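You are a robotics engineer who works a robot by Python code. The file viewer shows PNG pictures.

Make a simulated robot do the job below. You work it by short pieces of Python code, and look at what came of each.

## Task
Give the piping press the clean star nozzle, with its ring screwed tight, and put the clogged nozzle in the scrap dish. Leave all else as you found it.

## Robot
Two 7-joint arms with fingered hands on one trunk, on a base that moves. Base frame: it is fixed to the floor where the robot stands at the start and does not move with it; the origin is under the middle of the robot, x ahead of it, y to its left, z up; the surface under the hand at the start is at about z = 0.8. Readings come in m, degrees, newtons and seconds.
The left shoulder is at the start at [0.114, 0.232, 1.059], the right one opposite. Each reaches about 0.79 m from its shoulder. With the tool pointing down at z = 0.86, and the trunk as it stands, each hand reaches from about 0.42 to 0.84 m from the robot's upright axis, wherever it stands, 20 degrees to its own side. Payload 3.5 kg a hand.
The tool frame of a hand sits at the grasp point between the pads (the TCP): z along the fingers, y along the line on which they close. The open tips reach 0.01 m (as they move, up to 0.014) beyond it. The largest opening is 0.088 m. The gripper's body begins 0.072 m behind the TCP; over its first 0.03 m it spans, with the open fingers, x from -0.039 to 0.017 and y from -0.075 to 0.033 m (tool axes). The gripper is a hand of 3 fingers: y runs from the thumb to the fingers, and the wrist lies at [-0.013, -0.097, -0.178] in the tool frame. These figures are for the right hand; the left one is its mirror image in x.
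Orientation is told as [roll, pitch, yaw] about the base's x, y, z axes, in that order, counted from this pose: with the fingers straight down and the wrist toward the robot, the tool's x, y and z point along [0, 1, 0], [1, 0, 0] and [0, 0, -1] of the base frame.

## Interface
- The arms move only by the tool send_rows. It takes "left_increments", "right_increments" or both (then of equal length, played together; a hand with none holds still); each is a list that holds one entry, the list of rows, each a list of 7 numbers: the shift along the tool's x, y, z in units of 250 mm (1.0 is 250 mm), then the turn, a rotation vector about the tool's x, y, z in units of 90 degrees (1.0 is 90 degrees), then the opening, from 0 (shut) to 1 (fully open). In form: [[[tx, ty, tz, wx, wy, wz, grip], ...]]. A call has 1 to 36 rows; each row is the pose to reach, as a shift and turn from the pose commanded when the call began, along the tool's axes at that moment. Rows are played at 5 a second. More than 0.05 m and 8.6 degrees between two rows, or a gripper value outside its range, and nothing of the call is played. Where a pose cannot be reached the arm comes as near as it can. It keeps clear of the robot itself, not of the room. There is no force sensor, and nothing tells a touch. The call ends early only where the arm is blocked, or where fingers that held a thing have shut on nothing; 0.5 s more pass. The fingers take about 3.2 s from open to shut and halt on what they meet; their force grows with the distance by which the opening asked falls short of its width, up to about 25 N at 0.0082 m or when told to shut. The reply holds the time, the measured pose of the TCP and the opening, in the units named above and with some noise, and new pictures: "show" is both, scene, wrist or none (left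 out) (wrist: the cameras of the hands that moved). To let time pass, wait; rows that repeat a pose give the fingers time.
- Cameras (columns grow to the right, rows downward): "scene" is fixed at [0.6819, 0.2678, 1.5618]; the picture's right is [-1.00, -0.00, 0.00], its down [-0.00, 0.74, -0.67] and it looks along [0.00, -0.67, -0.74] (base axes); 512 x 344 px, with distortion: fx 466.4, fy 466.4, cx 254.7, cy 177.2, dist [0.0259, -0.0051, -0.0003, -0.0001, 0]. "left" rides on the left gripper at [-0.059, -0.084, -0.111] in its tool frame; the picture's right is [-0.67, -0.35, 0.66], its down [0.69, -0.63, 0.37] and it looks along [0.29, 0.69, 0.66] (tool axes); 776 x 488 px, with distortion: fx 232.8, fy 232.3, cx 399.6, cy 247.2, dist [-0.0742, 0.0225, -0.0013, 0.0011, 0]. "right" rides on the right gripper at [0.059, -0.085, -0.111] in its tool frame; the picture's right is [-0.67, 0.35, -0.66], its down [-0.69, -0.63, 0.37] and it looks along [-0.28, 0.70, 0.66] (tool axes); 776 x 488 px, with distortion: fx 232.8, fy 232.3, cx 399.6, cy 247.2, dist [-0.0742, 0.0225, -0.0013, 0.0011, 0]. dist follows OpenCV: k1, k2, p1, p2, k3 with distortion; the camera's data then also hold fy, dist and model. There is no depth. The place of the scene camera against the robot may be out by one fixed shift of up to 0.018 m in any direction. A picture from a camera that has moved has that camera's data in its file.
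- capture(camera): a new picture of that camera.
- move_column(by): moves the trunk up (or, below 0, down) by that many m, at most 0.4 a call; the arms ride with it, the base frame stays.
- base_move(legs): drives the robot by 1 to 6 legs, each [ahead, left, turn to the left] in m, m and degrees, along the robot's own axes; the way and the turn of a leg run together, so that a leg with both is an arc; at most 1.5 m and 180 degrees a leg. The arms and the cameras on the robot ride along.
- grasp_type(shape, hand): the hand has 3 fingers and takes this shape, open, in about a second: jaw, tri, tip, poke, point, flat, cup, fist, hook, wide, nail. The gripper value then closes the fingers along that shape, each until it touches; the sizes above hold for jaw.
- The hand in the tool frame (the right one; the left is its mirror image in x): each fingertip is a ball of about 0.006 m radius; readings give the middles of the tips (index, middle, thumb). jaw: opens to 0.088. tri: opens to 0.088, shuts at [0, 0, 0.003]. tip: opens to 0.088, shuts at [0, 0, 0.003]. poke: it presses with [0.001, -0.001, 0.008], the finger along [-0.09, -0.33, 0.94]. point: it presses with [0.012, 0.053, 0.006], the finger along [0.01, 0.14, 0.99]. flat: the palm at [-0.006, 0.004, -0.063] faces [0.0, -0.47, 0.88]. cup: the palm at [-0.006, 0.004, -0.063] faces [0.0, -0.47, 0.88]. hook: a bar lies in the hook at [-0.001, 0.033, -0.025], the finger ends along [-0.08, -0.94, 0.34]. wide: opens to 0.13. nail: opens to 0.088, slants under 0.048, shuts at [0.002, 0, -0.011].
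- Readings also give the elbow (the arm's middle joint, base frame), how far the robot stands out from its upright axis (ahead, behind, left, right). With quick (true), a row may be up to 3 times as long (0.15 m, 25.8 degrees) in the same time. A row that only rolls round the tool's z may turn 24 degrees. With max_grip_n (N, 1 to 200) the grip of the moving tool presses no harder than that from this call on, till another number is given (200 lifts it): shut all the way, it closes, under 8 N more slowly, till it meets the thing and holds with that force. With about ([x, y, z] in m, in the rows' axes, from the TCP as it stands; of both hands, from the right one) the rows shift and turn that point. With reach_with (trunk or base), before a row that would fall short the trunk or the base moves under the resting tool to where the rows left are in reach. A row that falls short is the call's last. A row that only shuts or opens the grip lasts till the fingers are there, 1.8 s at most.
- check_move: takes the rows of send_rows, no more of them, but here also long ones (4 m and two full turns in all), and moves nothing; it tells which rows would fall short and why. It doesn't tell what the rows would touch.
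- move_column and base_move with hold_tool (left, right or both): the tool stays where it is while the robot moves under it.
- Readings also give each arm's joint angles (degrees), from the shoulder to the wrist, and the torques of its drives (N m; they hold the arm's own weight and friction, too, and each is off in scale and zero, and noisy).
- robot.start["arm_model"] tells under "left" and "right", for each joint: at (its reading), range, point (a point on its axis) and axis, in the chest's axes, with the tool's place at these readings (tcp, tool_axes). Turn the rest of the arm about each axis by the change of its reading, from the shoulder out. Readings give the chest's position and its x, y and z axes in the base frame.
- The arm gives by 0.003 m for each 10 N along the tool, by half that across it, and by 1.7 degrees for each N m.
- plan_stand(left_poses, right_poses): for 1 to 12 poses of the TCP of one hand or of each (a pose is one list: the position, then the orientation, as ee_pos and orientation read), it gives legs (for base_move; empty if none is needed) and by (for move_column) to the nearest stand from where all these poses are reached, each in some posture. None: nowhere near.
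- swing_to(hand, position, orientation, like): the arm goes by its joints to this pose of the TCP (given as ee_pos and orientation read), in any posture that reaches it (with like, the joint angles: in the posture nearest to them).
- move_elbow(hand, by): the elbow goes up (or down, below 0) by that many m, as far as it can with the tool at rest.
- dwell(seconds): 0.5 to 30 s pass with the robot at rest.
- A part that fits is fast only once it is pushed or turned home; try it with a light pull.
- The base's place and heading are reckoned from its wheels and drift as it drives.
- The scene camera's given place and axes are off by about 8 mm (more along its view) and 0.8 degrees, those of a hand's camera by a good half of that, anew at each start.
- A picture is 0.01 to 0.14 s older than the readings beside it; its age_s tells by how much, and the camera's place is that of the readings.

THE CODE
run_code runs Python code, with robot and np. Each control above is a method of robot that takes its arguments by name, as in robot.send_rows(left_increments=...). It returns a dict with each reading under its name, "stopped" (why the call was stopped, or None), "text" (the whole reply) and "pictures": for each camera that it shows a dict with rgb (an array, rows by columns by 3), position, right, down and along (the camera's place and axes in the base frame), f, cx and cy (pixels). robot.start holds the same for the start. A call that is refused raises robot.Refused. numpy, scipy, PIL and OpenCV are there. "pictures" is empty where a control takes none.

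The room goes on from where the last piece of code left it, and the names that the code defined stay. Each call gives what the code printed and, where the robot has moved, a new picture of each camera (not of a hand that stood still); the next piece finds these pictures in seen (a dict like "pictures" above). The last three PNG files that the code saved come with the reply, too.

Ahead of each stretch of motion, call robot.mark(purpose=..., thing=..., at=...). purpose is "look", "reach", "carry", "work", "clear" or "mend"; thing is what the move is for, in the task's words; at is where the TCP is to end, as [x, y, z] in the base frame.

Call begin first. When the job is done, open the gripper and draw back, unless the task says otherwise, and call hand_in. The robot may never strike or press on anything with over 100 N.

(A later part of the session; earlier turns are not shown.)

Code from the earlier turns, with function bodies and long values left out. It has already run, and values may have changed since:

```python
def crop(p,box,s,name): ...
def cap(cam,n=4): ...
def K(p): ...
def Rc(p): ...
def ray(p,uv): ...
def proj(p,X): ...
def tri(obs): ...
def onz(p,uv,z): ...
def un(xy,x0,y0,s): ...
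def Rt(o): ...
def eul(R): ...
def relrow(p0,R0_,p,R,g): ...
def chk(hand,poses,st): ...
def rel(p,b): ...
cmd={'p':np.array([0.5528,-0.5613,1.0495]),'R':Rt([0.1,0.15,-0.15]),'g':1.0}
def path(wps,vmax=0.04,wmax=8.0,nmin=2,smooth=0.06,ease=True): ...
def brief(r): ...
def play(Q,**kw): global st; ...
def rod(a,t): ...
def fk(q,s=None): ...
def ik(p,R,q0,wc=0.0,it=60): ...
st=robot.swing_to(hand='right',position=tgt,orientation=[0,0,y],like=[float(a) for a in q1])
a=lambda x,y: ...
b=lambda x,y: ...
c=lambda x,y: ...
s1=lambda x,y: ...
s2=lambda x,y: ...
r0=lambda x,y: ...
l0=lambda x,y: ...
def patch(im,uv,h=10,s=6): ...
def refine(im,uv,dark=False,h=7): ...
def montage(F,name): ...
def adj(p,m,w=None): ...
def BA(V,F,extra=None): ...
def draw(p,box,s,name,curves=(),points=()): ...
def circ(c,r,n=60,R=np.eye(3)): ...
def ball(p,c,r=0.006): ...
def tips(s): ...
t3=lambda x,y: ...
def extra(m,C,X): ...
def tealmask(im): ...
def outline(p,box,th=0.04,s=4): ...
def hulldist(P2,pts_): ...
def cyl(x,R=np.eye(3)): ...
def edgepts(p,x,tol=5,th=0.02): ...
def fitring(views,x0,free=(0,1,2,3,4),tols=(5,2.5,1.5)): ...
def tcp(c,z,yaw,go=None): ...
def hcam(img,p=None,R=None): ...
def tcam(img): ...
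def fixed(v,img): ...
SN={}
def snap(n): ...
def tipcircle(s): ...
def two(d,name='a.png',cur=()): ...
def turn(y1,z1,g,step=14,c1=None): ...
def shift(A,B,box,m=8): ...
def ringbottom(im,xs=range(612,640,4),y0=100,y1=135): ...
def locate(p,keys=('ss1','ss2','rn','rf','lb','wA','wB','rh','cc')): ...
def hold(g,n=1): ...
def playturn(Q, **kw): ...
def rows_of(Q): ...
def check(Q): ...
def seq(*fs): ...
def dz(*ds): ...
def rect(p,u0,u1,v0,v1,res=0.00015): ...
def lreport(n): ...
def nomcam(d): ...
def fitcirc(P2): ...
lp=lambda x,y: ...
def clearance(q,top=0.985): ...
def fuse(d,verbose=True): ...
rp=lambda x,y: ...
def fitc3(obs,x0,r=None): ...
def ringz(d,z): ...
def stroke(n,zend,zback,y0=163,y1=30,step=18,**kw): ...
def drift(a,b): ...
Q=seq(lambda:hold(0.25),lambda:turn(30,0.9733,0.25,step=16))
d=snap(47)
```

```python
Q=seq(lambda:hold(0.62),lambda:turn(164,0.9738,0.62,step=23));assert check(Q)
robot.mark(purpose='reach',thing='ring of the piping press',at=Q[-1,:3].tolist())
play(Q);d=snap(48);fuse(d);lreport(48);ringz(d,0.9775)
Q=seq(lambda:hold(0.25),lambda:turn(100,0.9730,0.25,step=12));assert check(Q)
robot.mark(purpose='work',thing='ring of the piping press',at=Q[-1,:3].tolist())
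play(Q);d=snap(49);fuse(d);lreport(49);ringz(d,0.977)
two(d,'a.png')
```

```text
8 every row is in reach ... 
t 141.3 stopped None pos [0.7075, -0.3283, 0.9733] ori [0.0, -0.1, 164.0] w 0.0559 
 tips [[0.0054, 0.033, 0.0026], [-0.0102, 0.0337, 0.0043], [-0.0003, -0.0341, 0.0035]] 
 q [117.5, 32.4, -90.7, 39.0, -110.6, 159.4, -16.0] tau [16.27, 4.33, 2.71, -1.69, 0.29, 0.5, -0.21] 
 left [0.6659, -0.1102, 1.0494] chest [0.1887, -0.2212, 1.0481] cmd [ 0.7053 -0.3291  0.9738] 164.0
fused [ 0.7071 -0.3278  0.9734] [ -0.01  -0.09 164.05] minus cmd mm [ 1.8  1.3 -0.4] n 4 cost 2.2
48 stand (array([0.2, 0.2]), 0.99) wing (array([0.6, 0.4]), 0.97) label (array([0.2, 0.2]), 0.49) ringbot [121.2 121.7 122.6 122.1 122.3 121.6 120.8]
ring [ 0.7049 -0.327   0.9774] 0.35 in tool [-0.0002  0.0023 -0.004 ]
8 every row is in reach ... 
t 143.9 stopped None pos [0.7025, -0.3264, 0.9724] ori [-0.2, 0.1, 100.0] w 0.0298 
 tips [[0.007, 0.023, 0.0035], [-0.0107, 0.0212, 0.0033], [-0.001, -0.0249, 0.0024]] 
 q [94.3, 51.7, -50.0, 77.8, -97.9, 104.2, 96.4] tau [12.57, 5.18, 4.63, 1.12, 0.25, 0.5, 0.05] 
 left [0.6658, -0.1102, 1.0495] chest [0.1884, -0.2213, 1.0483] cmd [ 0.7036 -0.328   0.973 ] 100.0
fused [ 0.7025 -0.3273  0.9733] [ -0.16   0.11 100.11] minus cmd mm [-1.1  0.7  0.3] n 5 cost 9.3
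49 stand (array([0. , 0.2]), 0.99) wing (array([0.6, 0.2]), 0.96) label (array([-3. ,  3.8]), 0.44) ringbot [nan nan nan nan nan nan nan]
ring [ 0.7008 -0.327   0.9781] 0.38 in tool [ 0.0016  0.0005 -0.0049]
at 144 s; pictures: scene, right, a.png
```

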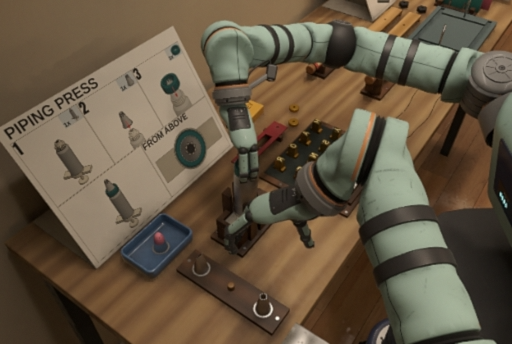

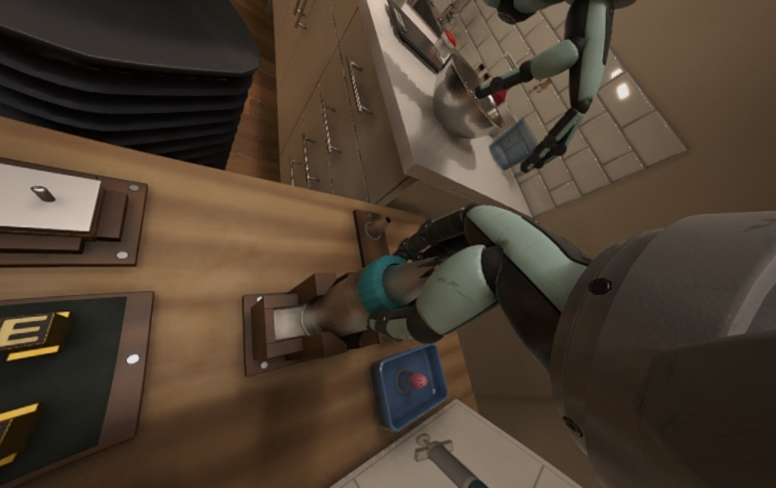

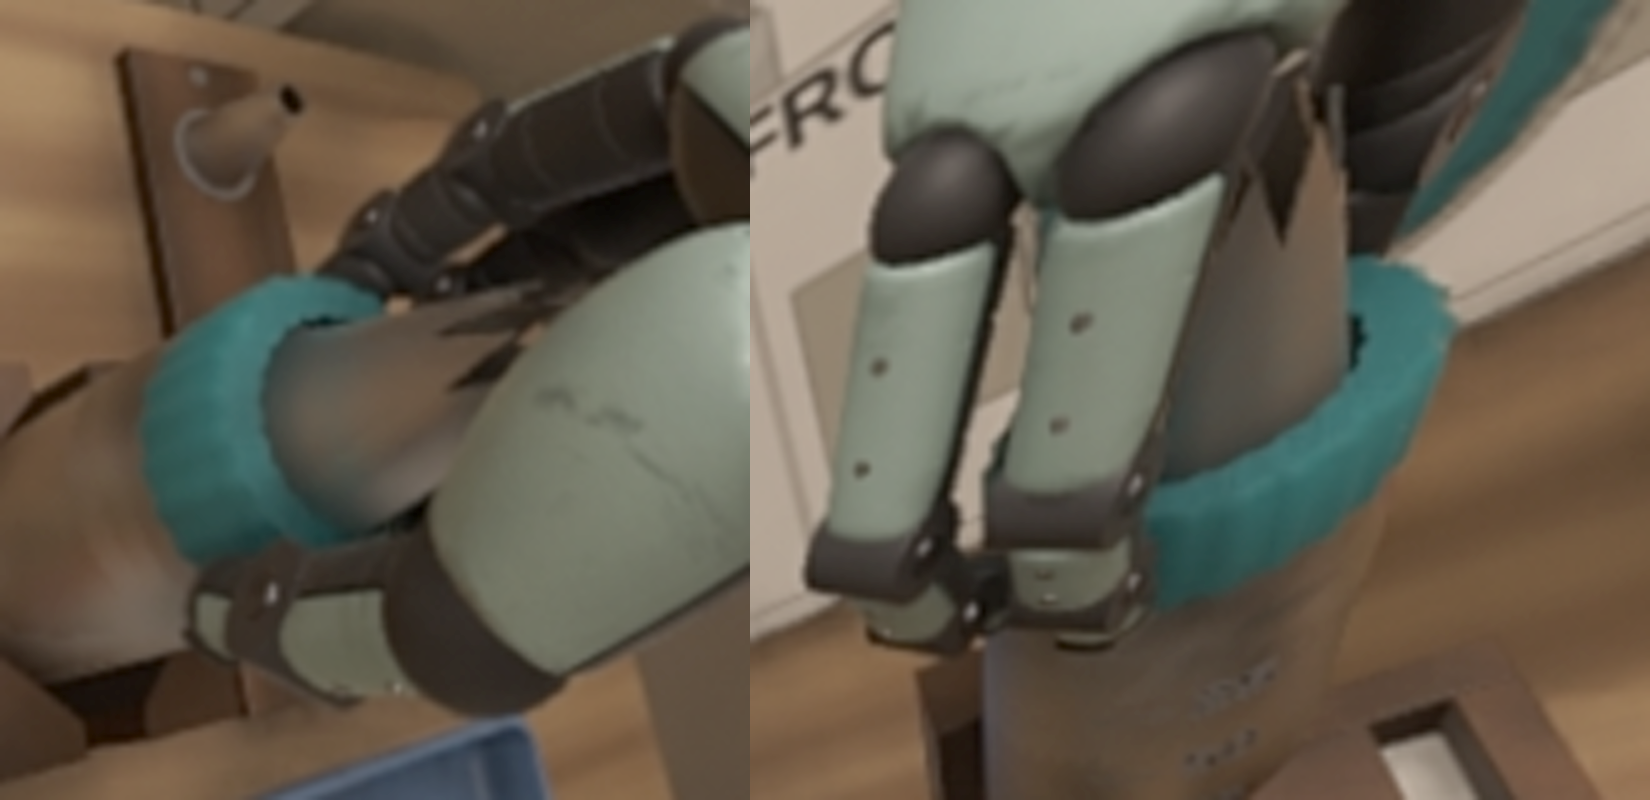

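```python
GO=np.array([0.0008,0.0006,0])
Q=turn(62,0.9726,0.25,step=8);assert check(Q)
play(Q);d=snap(50);fuse(d);lreport(50);ringz(d,0.977)
two(d,'a.png')
```

```text
6 every row is in reach ... 
t 145.5 stopped None pos [0.7059, -0.3284, 0.9719] ori [-0.1, -0.2, 62.0] w 0.0297 
 tips [[0.007, 0.023, 0.0035], [-0.0096, 0.0204, 0.0032], [0.0017, -0.0256, 0.0025]] 
 q [87.1, 56.9, -42.9, 96.1, -114.3, 89.7, 148.0] tau [12.32, 4.78, 5.04, 0.67, 0.09, 0.16, 0.05] 
 left [0.6658, -0.1102, 1.0495] chest [0.1873, -0.221, 1.0502] cmd [ 0.7057 -0.3281  0.9726] 62.0
fused [ 0.7052 -0.3283  0.9724] [-0.07 -0.22 62.02] minus cmd mm [-0.5 -0.2 -0.2] n 4 cost 0.9
50 stand (array([0. , 0.2]), 0.99) wing (array([0.8, 0.4]), 0.97) label (array([2.4, 0. ]), 0.68) ringbot [113.8 122.5 122.8 123.5 123.  122.9 122.5]
ring [ 0.7027 -0.327   0.9775] 0.34 in tool [ 0.0028 -0.     -0.0051]
at 145 s; pictures: scene, right, a.png
```

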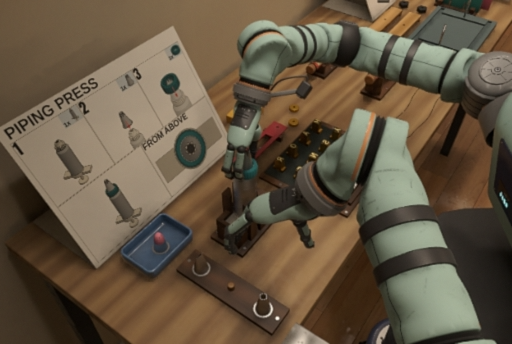

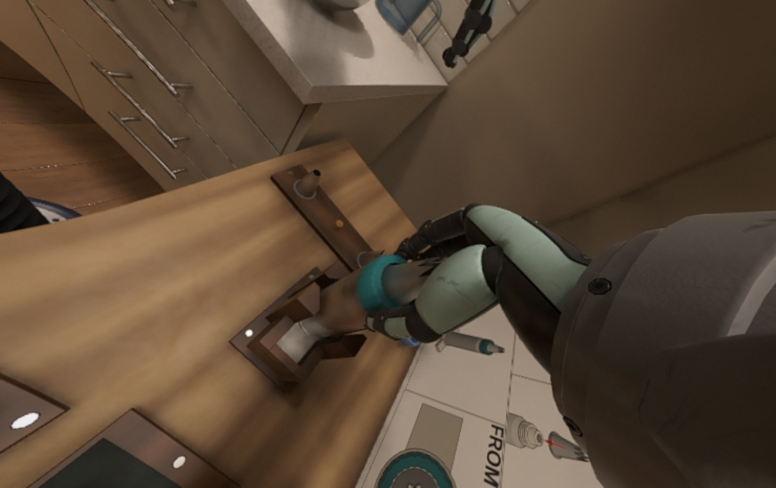

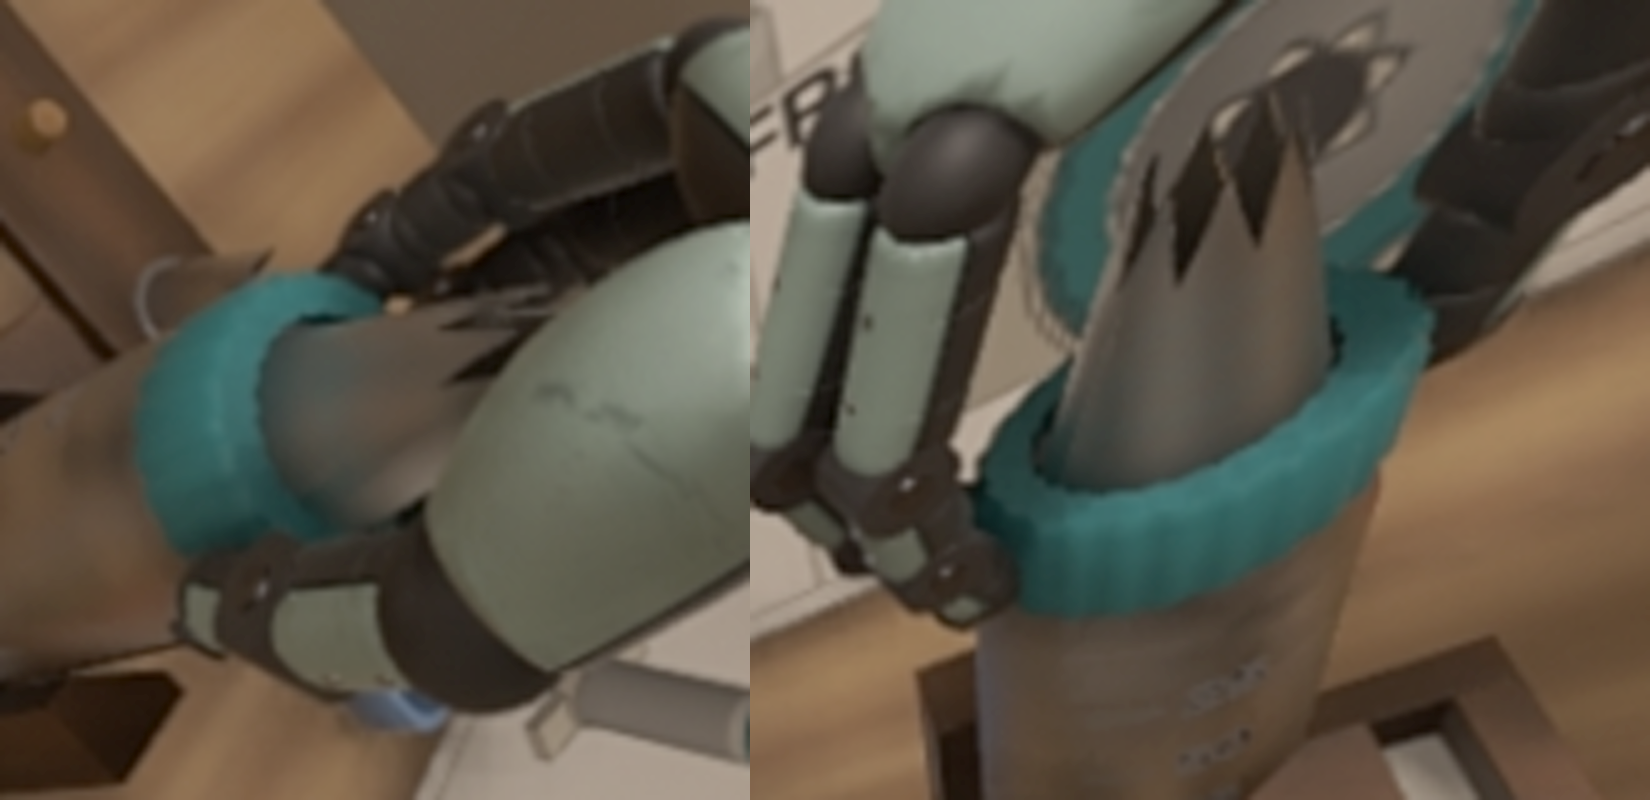

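```python
Q=turn(30,0.9723,0.25,step=8);assert check(Q)
play(Q);d=snap(51);fuse(d);lreport(51);ringz(d,0.977)
two(d,'a.png')
```

```text
6 every row is in reach ... 
t 147.0 stopped None pos [0.7058, -0.3284, 0.9717] ori [0.1, -0.2, 29.9] w 0.0298 
 tips [[0.0055, 0.0226, 0.0033], [-0.01, 0.0226, 0.0038], [-0.0006, -0.0249, 0.0021]] 
 q [79.4, 47.2, -29.3, 106.2, -154.6, 113.5, 173.2] tau [12.04, 4.82, 4.25, 1.03, -0.02, 0.4, 0.1] 
 left [0.6656, -0.11, 1.0496] chest [0.1874, -0.2208, 1.0501] cmd [ 0.7052 -0.3282  0.9723] 30.0
fused [ 0.7047 -0.3282  0.9715] [ 0.09 -0.16 30.08] minus cmd mm [-0.5 -0.  -0.8] n 5 cost 2.6
51 stand (array([-0.2,  0.2]), 0.98) wing (array([0.8, 0.2]), 0.97) label (array([1.4, 0. ]), 0.7) ringbot [120.8 122.6 122.9 123.7 123.1 123.2 122.5]
ring [ 0.704  -0.3267  0.9766] 0.39 in tool [ 0.0016  0.0002 -0.0051]
at 147 s; pictures: scene, right, a.png
```

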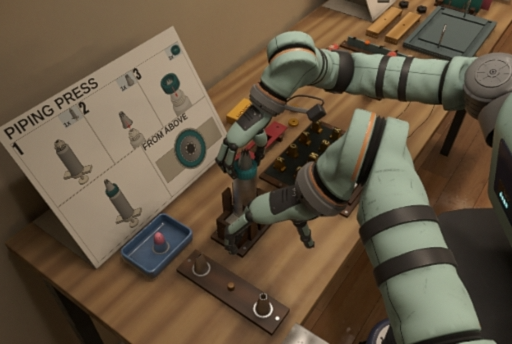

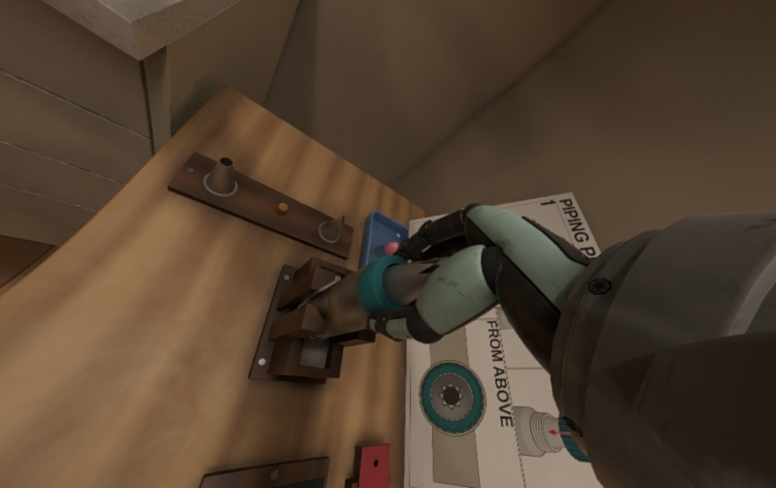

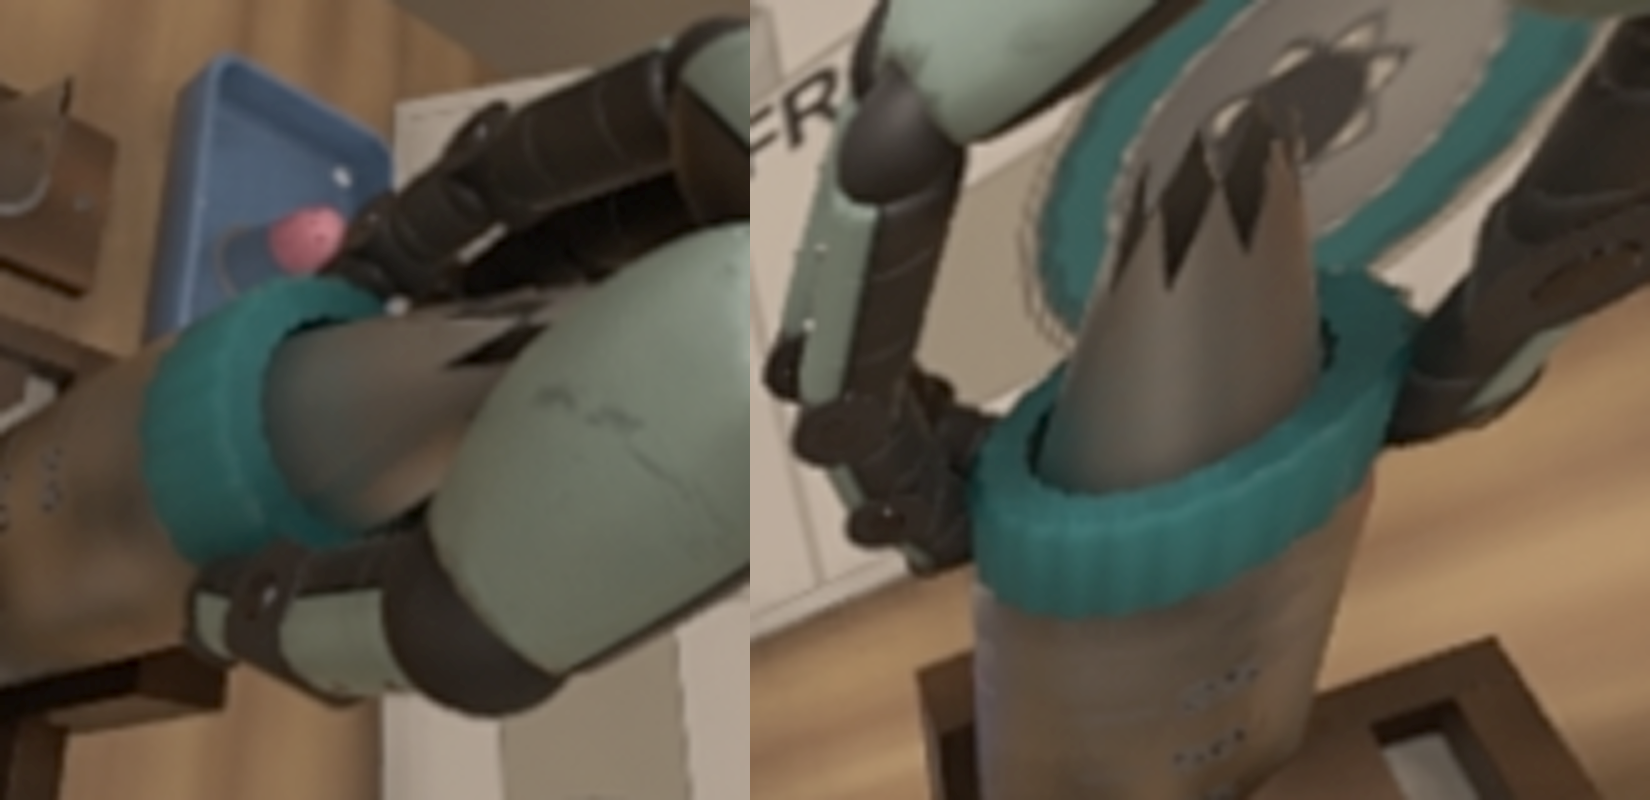

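```python
GO=np.array([-0.002,0.0005,0]);AX=np.array([0.705,-0.327])
Q=seq(lambda:hold(0.62),lambda:turn(120,0.9730,0.62,step=22));assert check(Q)
robot.mark(purpose='reach',thing='ring of the piping press',at=Q[-1,:3].tolist())
play(Q);d=snap(52);fuse(d);lreport(52);ringz(d,0.977)
two(d,'a.png')
```

```text
7 every row is in reach ... 
t 149.7 stopped None pos [0.7026, -0.3276, 0.9723] ori [-0.1, -0.2, 119.8] w 0.0559 
 tips [[0.005, 0.0333, 0.0043], [-0.0103, 0.0351, 0.0036], [0.001, -0.034, 0.0026]] 
 q [95.6, 43.7, -45.8, 65.9, -110.1, 126.7, 65.3] tau [15.21, 5.06, 5.16, 1.49, 0.3, 0.11, -0.02] 
 left [0.6656, -0.1104, 1.0497] chest [0.1884, -0.2203, 1.0473] cmd [ 0.7035 -0.3284  0.973 ] 120.0
fused [ 0.7028 -0.3286  0.9724] [ -0.11  -0.12 119.81] minus cmd mm [-0.8 -0.2 -0.6] n 5 cost 1.2
52 stand (array([-0.2,  0.2]), 0.99) wing (array([0.2, 0.6]), 0.97) label (array([-0.2,  0.4]), 0.45) ringbot [  nan   nan 120.4 123.1 119.3   nan   nan]
ring [ 0.7053 -0.3273  0.9764] 0.52 in tool [-0.0028 -0.0001 -0.004 ]
at 150 s; pictures: scene, right, a.png
```

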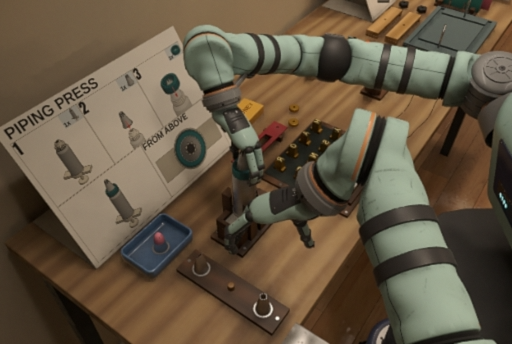

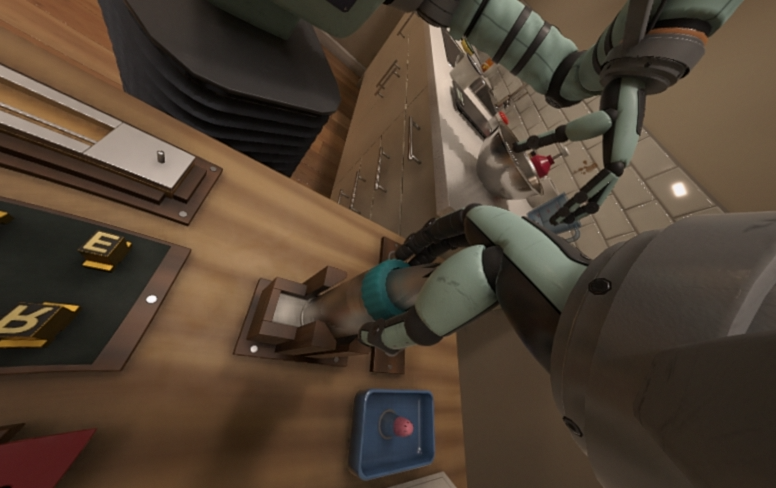

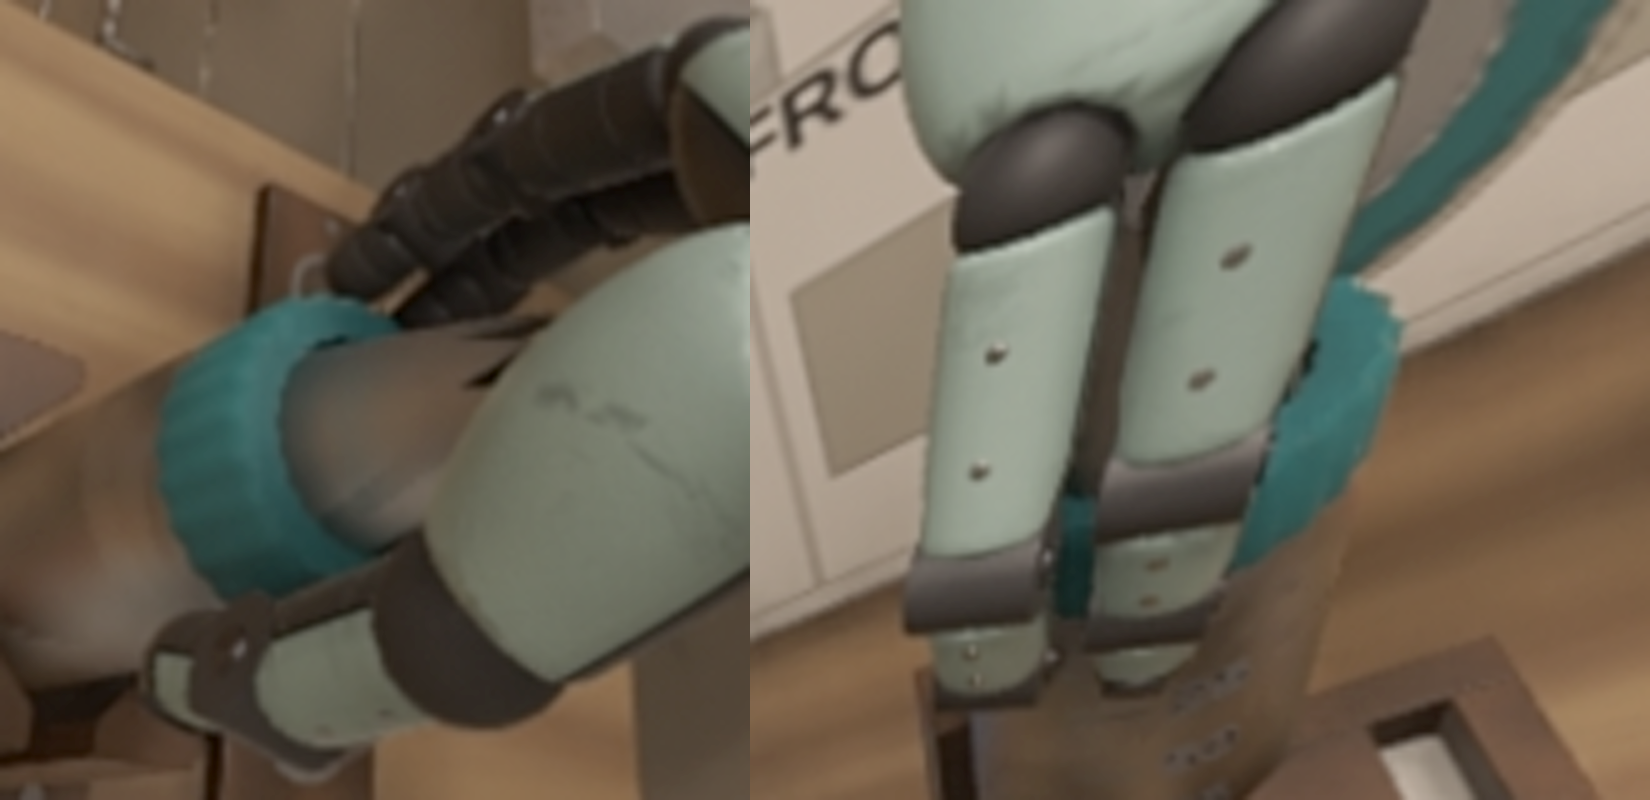

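```python
cmd['p']=cmd['p']+[-0.0006,0,-0.0004]
Q=seq(lambda:hold(0.25),lambda:turn(95,0.9724,0.25,step=6));assert check(Q)
robot.mark(purpose='work',thing='ring of the piping press',at=Q[-1,:3].tolist())
play(Q);d=snap(53);fuse(d);lreport(53);ringz(d,0.977)
two(d,'a.png')
```

```text
7 every row is in reach ... 
t 152.2 stopped None pos [0.7016, -0.3286, 0.9727] ori [0.3, 0.0, 95.5] w 0.0321 
 tips [[0.0057, 0.0219, 0.0026], [-0.01, 0.0257, 0.0029], [-0.003, -0.0245, 0.0023]] 
 q [86.9, 46.1, -34.6, 79.5, -114.9, 114.0, 99.1] tau [14.53, 5.38, 4.65, 0.93, -0.08, -0.25, 0.19] 
 left [0.6662, -0.1104, 1.0492] chest [0.187, -0.2212, 1.0471] cmd [ 0.7031 -0.3277  0.9724] 95.0
fused [ 0.7023 -0.3286  0.9724] [ 0.29 -0.02 95.58] minus cmd mm [-0.7 -0.9 -0. ] n 5 cost 3.2
53 stand (array([-1. ,  0.4]), 0.99) wing (array([-1. ,  0.6]), 0.99) label (array([-3.,  0.]), 0.82) ringbot [  nan   nan   nan   nan   nan   nan 108.5]
ring [ 0.7069 -0.3262  0.9771] 0.41 in tool [-0.0048  0.0019 -0.0047]
at 152 s; pictures: scene, right, a.png
```

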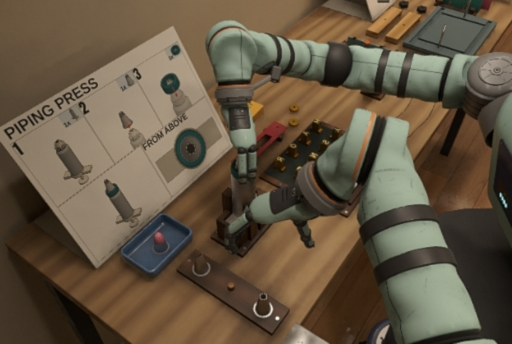

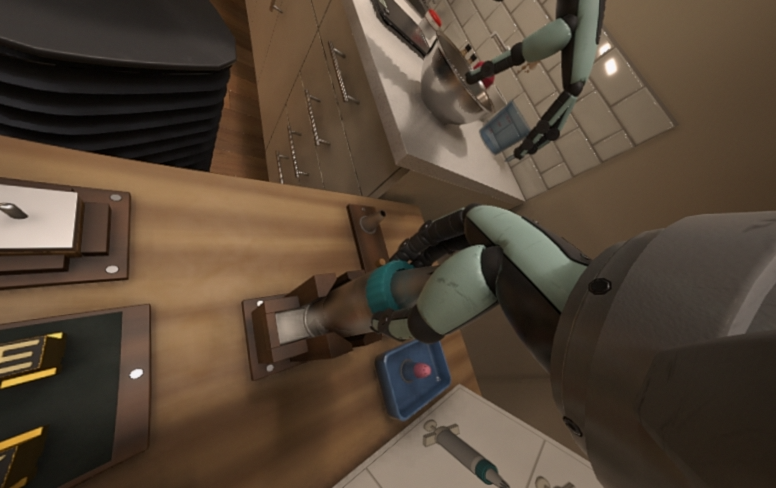

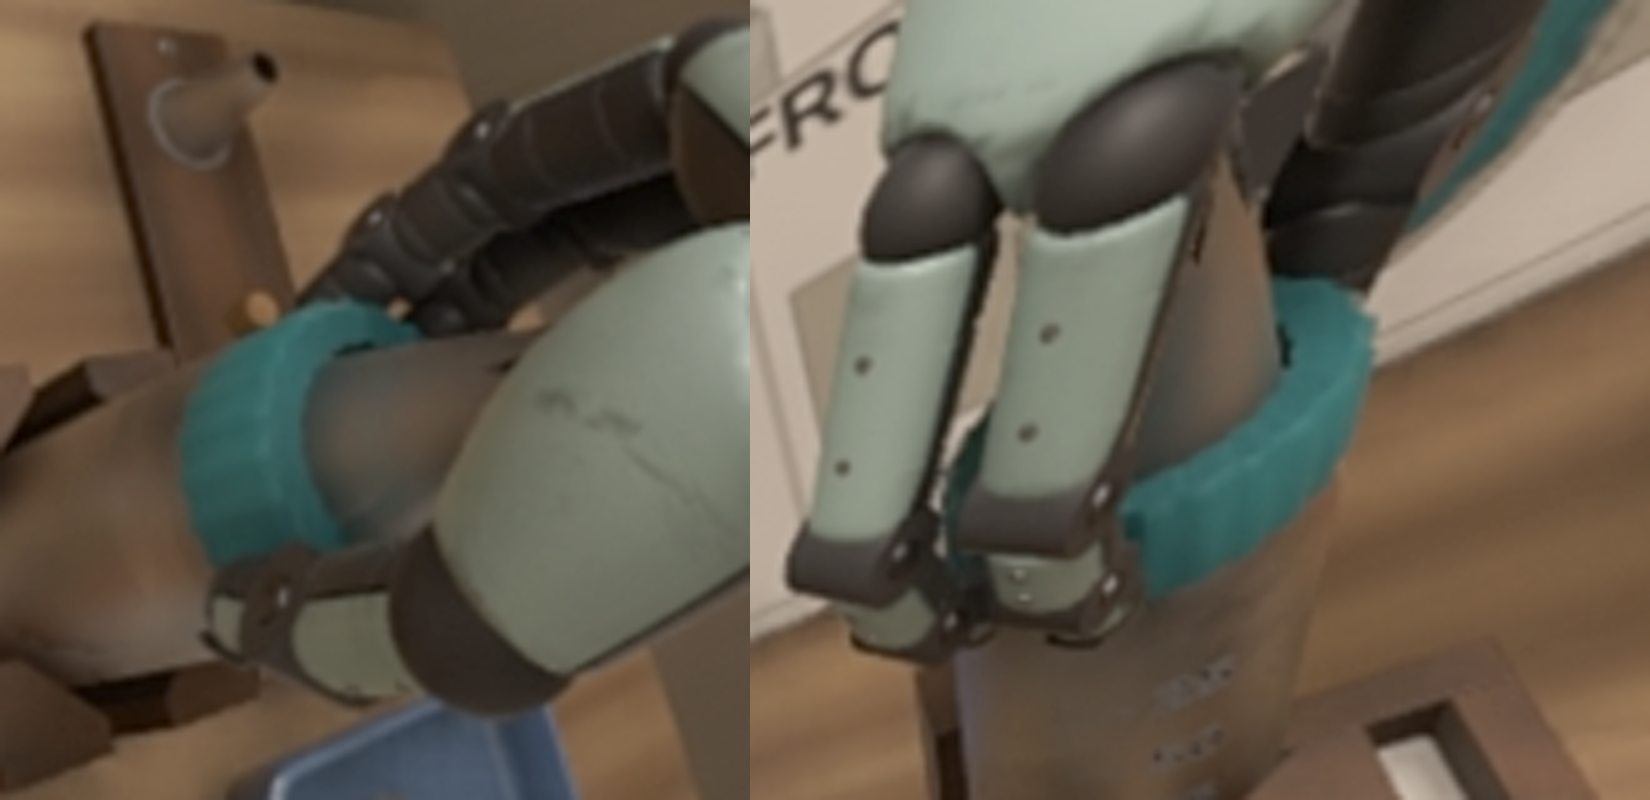

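```python
Q=turn(80,0.9723,0.25,step=5);assert check(Q)
play(Q);d=snap(54);fuse(d);lreport(54);ringz(d,0.977)
two(d,'a.png')
```

```text
5 every row is in reach ... 
t 153.7 stopped None pos [0.6987, -0.3206, 0.9725] ori [0.2, -0.1, 80.4] w 0.0161 
 tips [[0.0042, 0.009, 0.0009], [-0.0095, 0.0168, 0.0034], [0.0094, 0.0049, -0.0044]] 
 q [82.2, 46.0, -29.1, 88.1, -122.4, 109.4, 119.0] tau [12.06, 11.41, 5.3, -1.86, -2.49, -0.66, -0.33] 
 left [0.6653, -0.1075, 1.0494] chest [0.1858, -0.2181, 1.0482] cmd [ 0.7029 -0.3271  0.9723] 80.0
fused [ 0.6989 -0.3215  0.9732] [ 0.12 -0.14 80.41] minus cmd mm [-4.   5.6  0.9] n 3 cost 2.0
54 stand (array([ 0.8, -1.2]), 0.99) wing (array([ 1., -1.]), 0.96) label (array([-6. ,  3.4]), 0.32) ringbot [nan nan nan nan nan nan nan]
ring [ 0.7062 -0.3281  0.9791] 0.57 in tool [-0.0083 -0.0052 -0.0059]
at 154 s; pictures: scene, right, a.png
```

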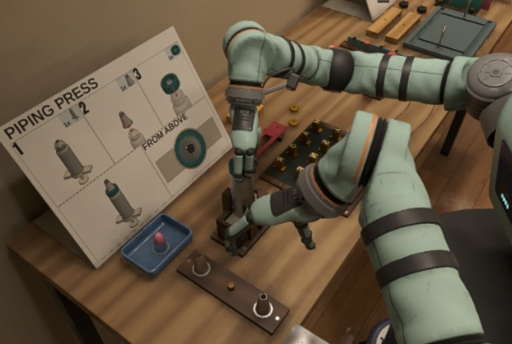

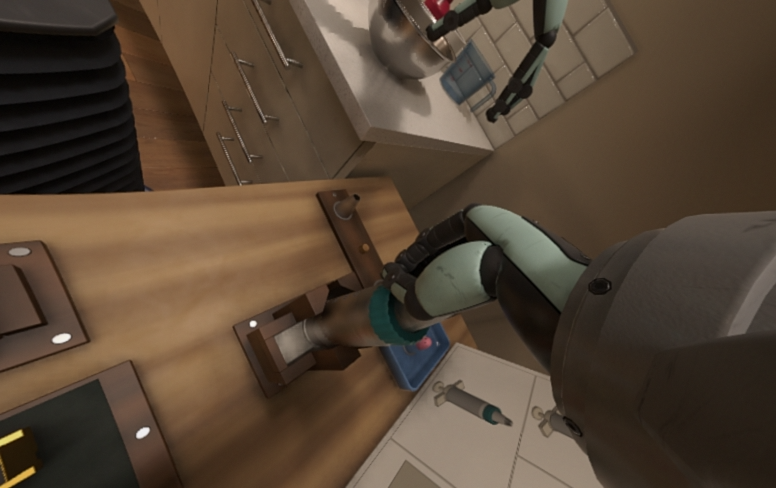

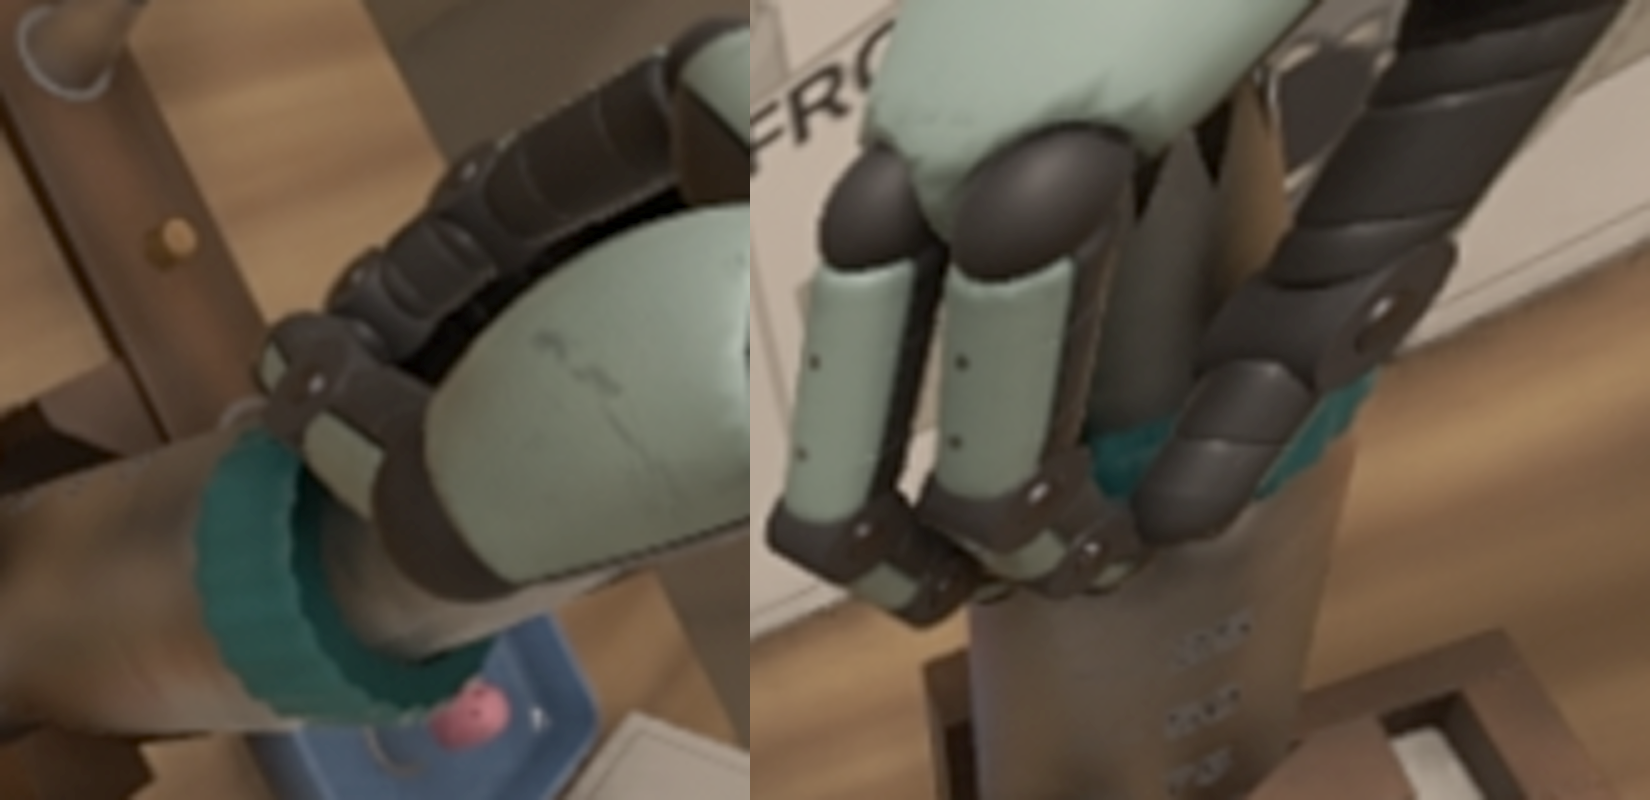

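```python
print(st['text'])
draw(d['Lc'],(550,0,760,250),4,'a.png',[circ([0.7052,-0.327,0.9766],0.0209)])
draw(d['Rc'],(220,220,480,410),5,'b.png',[circ([0.7052,-0.327,0.9766],0.0209)]+[ball(d['Rc'],t) for t in tips(st)])
draw(d['Sc'],(195,100,305,265),6,'c.png',[circ([0.7052,-0.327,0.9766],0.0209)])
for z in (0.9766,0.979,0.982):
    xr,e=fitring([d['Rc']],[0.708,-0.335,z,0.0158,0.0209],free=(0,1),tols=(8,4,2));print(xr,e,d['Rf'].T@(xr[:3]-d['pf']))
```

```text
t: 153.7
left_ee_pos: [0.6653, -0.1075, 1.0494]
left_orientation: [-0.1, 0.1, -0.3]
left_width: 0.0877
left_shape: jaw
left_fingertips: [[-0.0047, 0.0491, 0.0024], [0.0089, 0.0508, 0.0028], [0.0003, -0.0501, 0.0005]]
left_joint angles: [111.5, 62.4, -59.3, 111.9, 115.7, -116.6, 112.1]
left_joint torques: [10.72, 2.51, 3.8, -1.83, -0.43, -0.05, 0.18]
left_elbow: [0.4894, 0.1642, 1.1472]
right_ee_pos: [0.6987, -0.3206, 0.9725]
right_orientation: [0.2, -0.1, 80.4]
right_width: 0.0161
right_shape: jaw
right_fingertips: [[0.0042, 0.009, 0.0009], [-0.0095, 0.0168, 0.0034], [0.0094, 0.0049, -0.0044]]
right_joint angles: [82.2, 46.0, -29.1, 88.1, -122.4, 109.4, 119.0]
right_joint torques: [12.06, 11.41, 5.3, -1.86, -2.49, -0.66, -0.33]
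right_elbow: [0.5102, -0.5887, 0.9991]
right joints allow a turn about the tool's z of: [50.0, -90.0]
trunk travel left (down, up): [-0.134, 0.321]
robot x, y, heading: [0.1365, -0.2243, -0.6]
stands out: [0.62, 0.265, 0.458, 0.442]
chest position: [0.1858, -0.2181, 1.0482]
chest axes: [[0.9627, -0.0049, -0.2704], [0.0044, 1.0, -0.0025], [0.2704, 0.0013, 0.9628]]
[ 0.7115 -0.3314  0.9766  0.0158  0.0209] 0.22869795339863686 [-0.014  -0.0076 -0.0034]
[ 0.7102 -0.3324  0.979   0.0158  0.0209] 0.22640000869387222 [-0.013  -0.0089 -0.0058]
[ 0.7086 -0.3338  0.982   0.0158  0.0209] 0.22480574050871382 [-0.0116 -0.0104 -0.0088]
at 154 s; pictures: a.png, b.png, c.png
```

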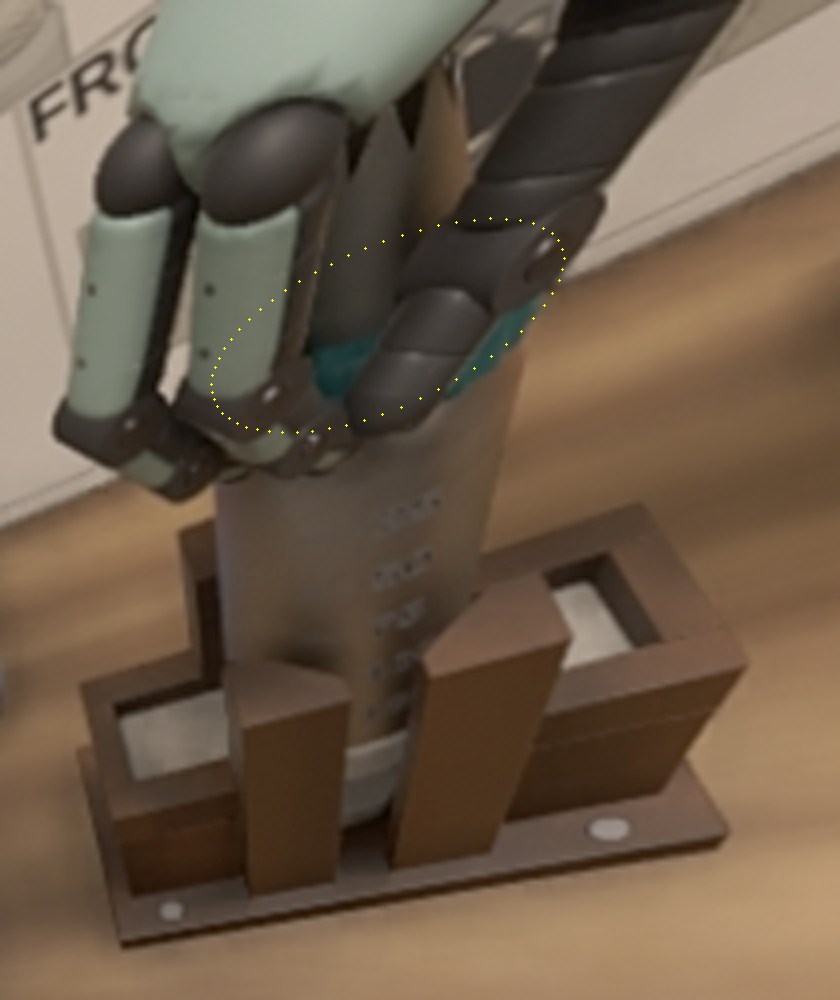

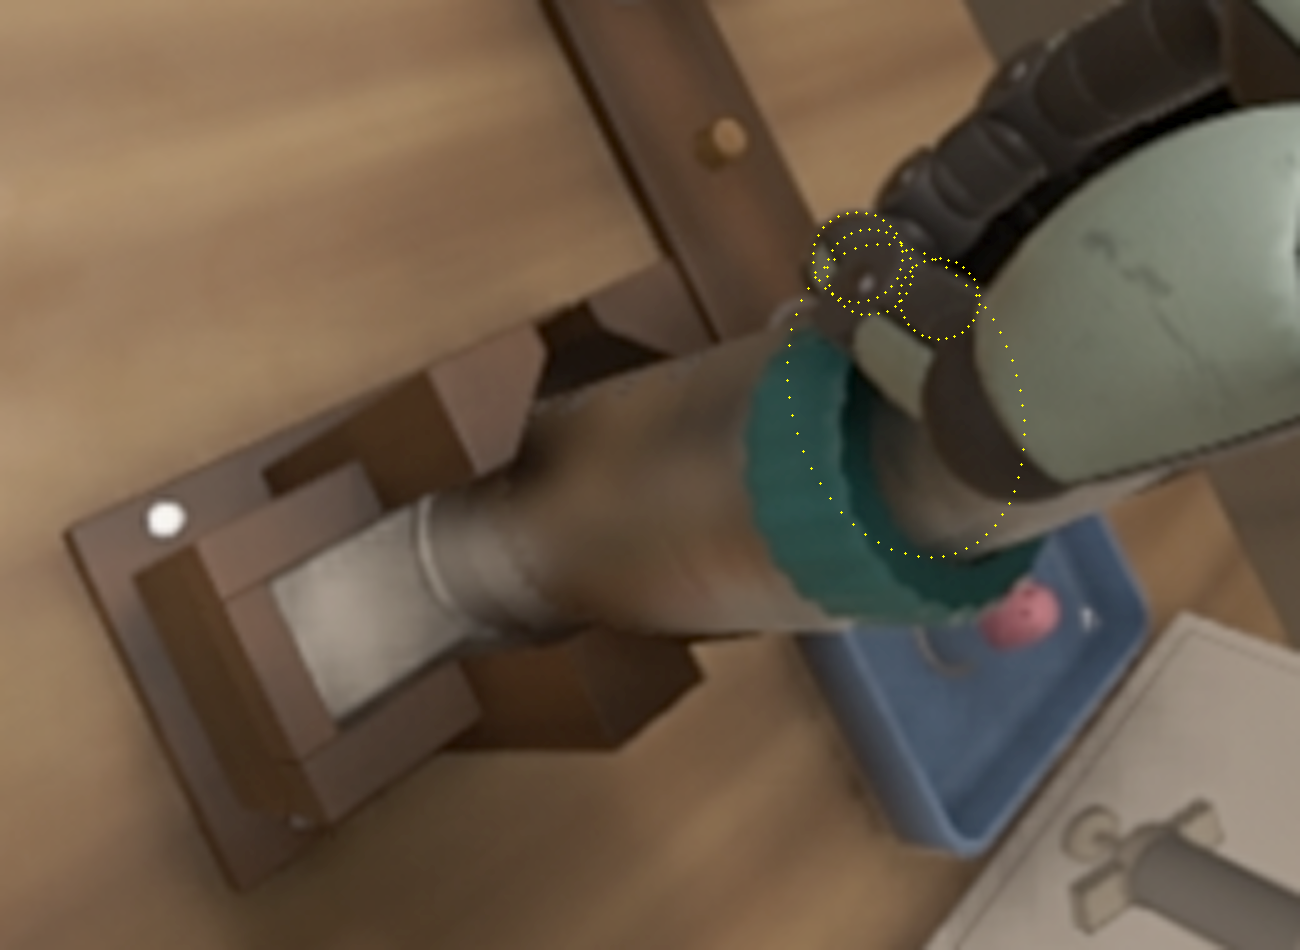

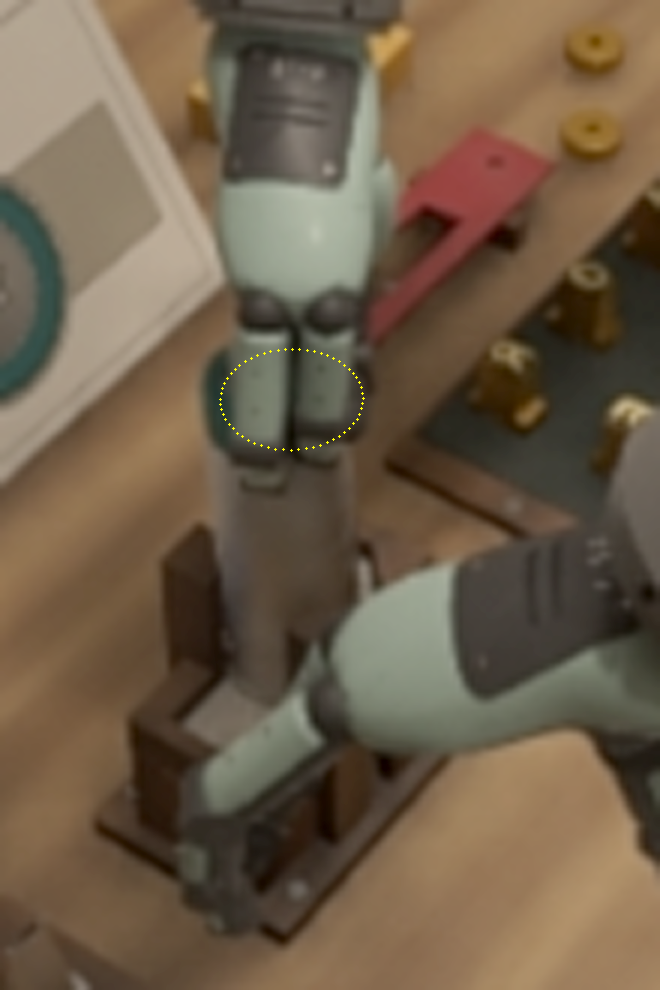

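```python
p0=cmd['p'].copy()
Q=np.array([list(p0+dp)+[0,0,80,g] for dp,g in [([-0.006,0.006,0],0.45),([-0.012,0.009,0.002],0.6),([-0.015,0.007,0.007],0.7),([-0.015,0.007,0.007],0.74)]]);assert check(Q)
robot.mark(purpose='mend',thing='ring of the piping press',at=Q[-1,:3].tolist())
play(Q);d=snap(55);fuse(d);lreport(55);ringz(d,0.977)
draw(d['Lc'],(550,0,760,250),4,'a.png',[circ([0.7052,-0.327,0.9766],0.0209)])
draw(d['Rc'],(220,220,480,410),5,'b.png',[circ([0.7052,-0.327,0.9766],0.0209)])
```

```text
4 every row is in reach ... 
t 156.0 stopped None pos [0.6906, -0.3201, 0.9782] ori [0.0, -0.1, 80.1] w 0.0646 
 tips [[0.004, 0.0389, 0.0043], [-0.0087, 0.0384, 0.0027], [-0.0002, -0.0391, 0.0019]] 
 q [82.3, 46.3, -28.7, 90.9, -122.6, 110.0, 121.6] tau [14.23, 5.49, 5.3, 1.85, 0.26, -0.07, -0.06] 
 left [0.6654, -0.1102, 1.0479] chest [0.1876, -0.2219, 1.0483] cmd [ 0.6879 -0.3201  0.9793] 80.0
fused [ 0.6898 -0.3199  0.9785] [ 0.09 -0.12 80.09] minus cmd mm [ 1.9  0.2 -0.8] n 5 cost 1.6
55 stand (array([0. , 0.2]), 0.99) wing (array([-0.2,  0.8]), 0.99) label (array([-0.2,  0.8]), 0.86) ringbot [  nan 123.2 124.  124.5 123.9 123.8 122.7]
ring [ 0.705  -0.3263  0.976 ] 0.32 in tool [-0.016  -0.0036  0.0025]
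at 156 s; pictures: scene, right, a.png, b.png
```

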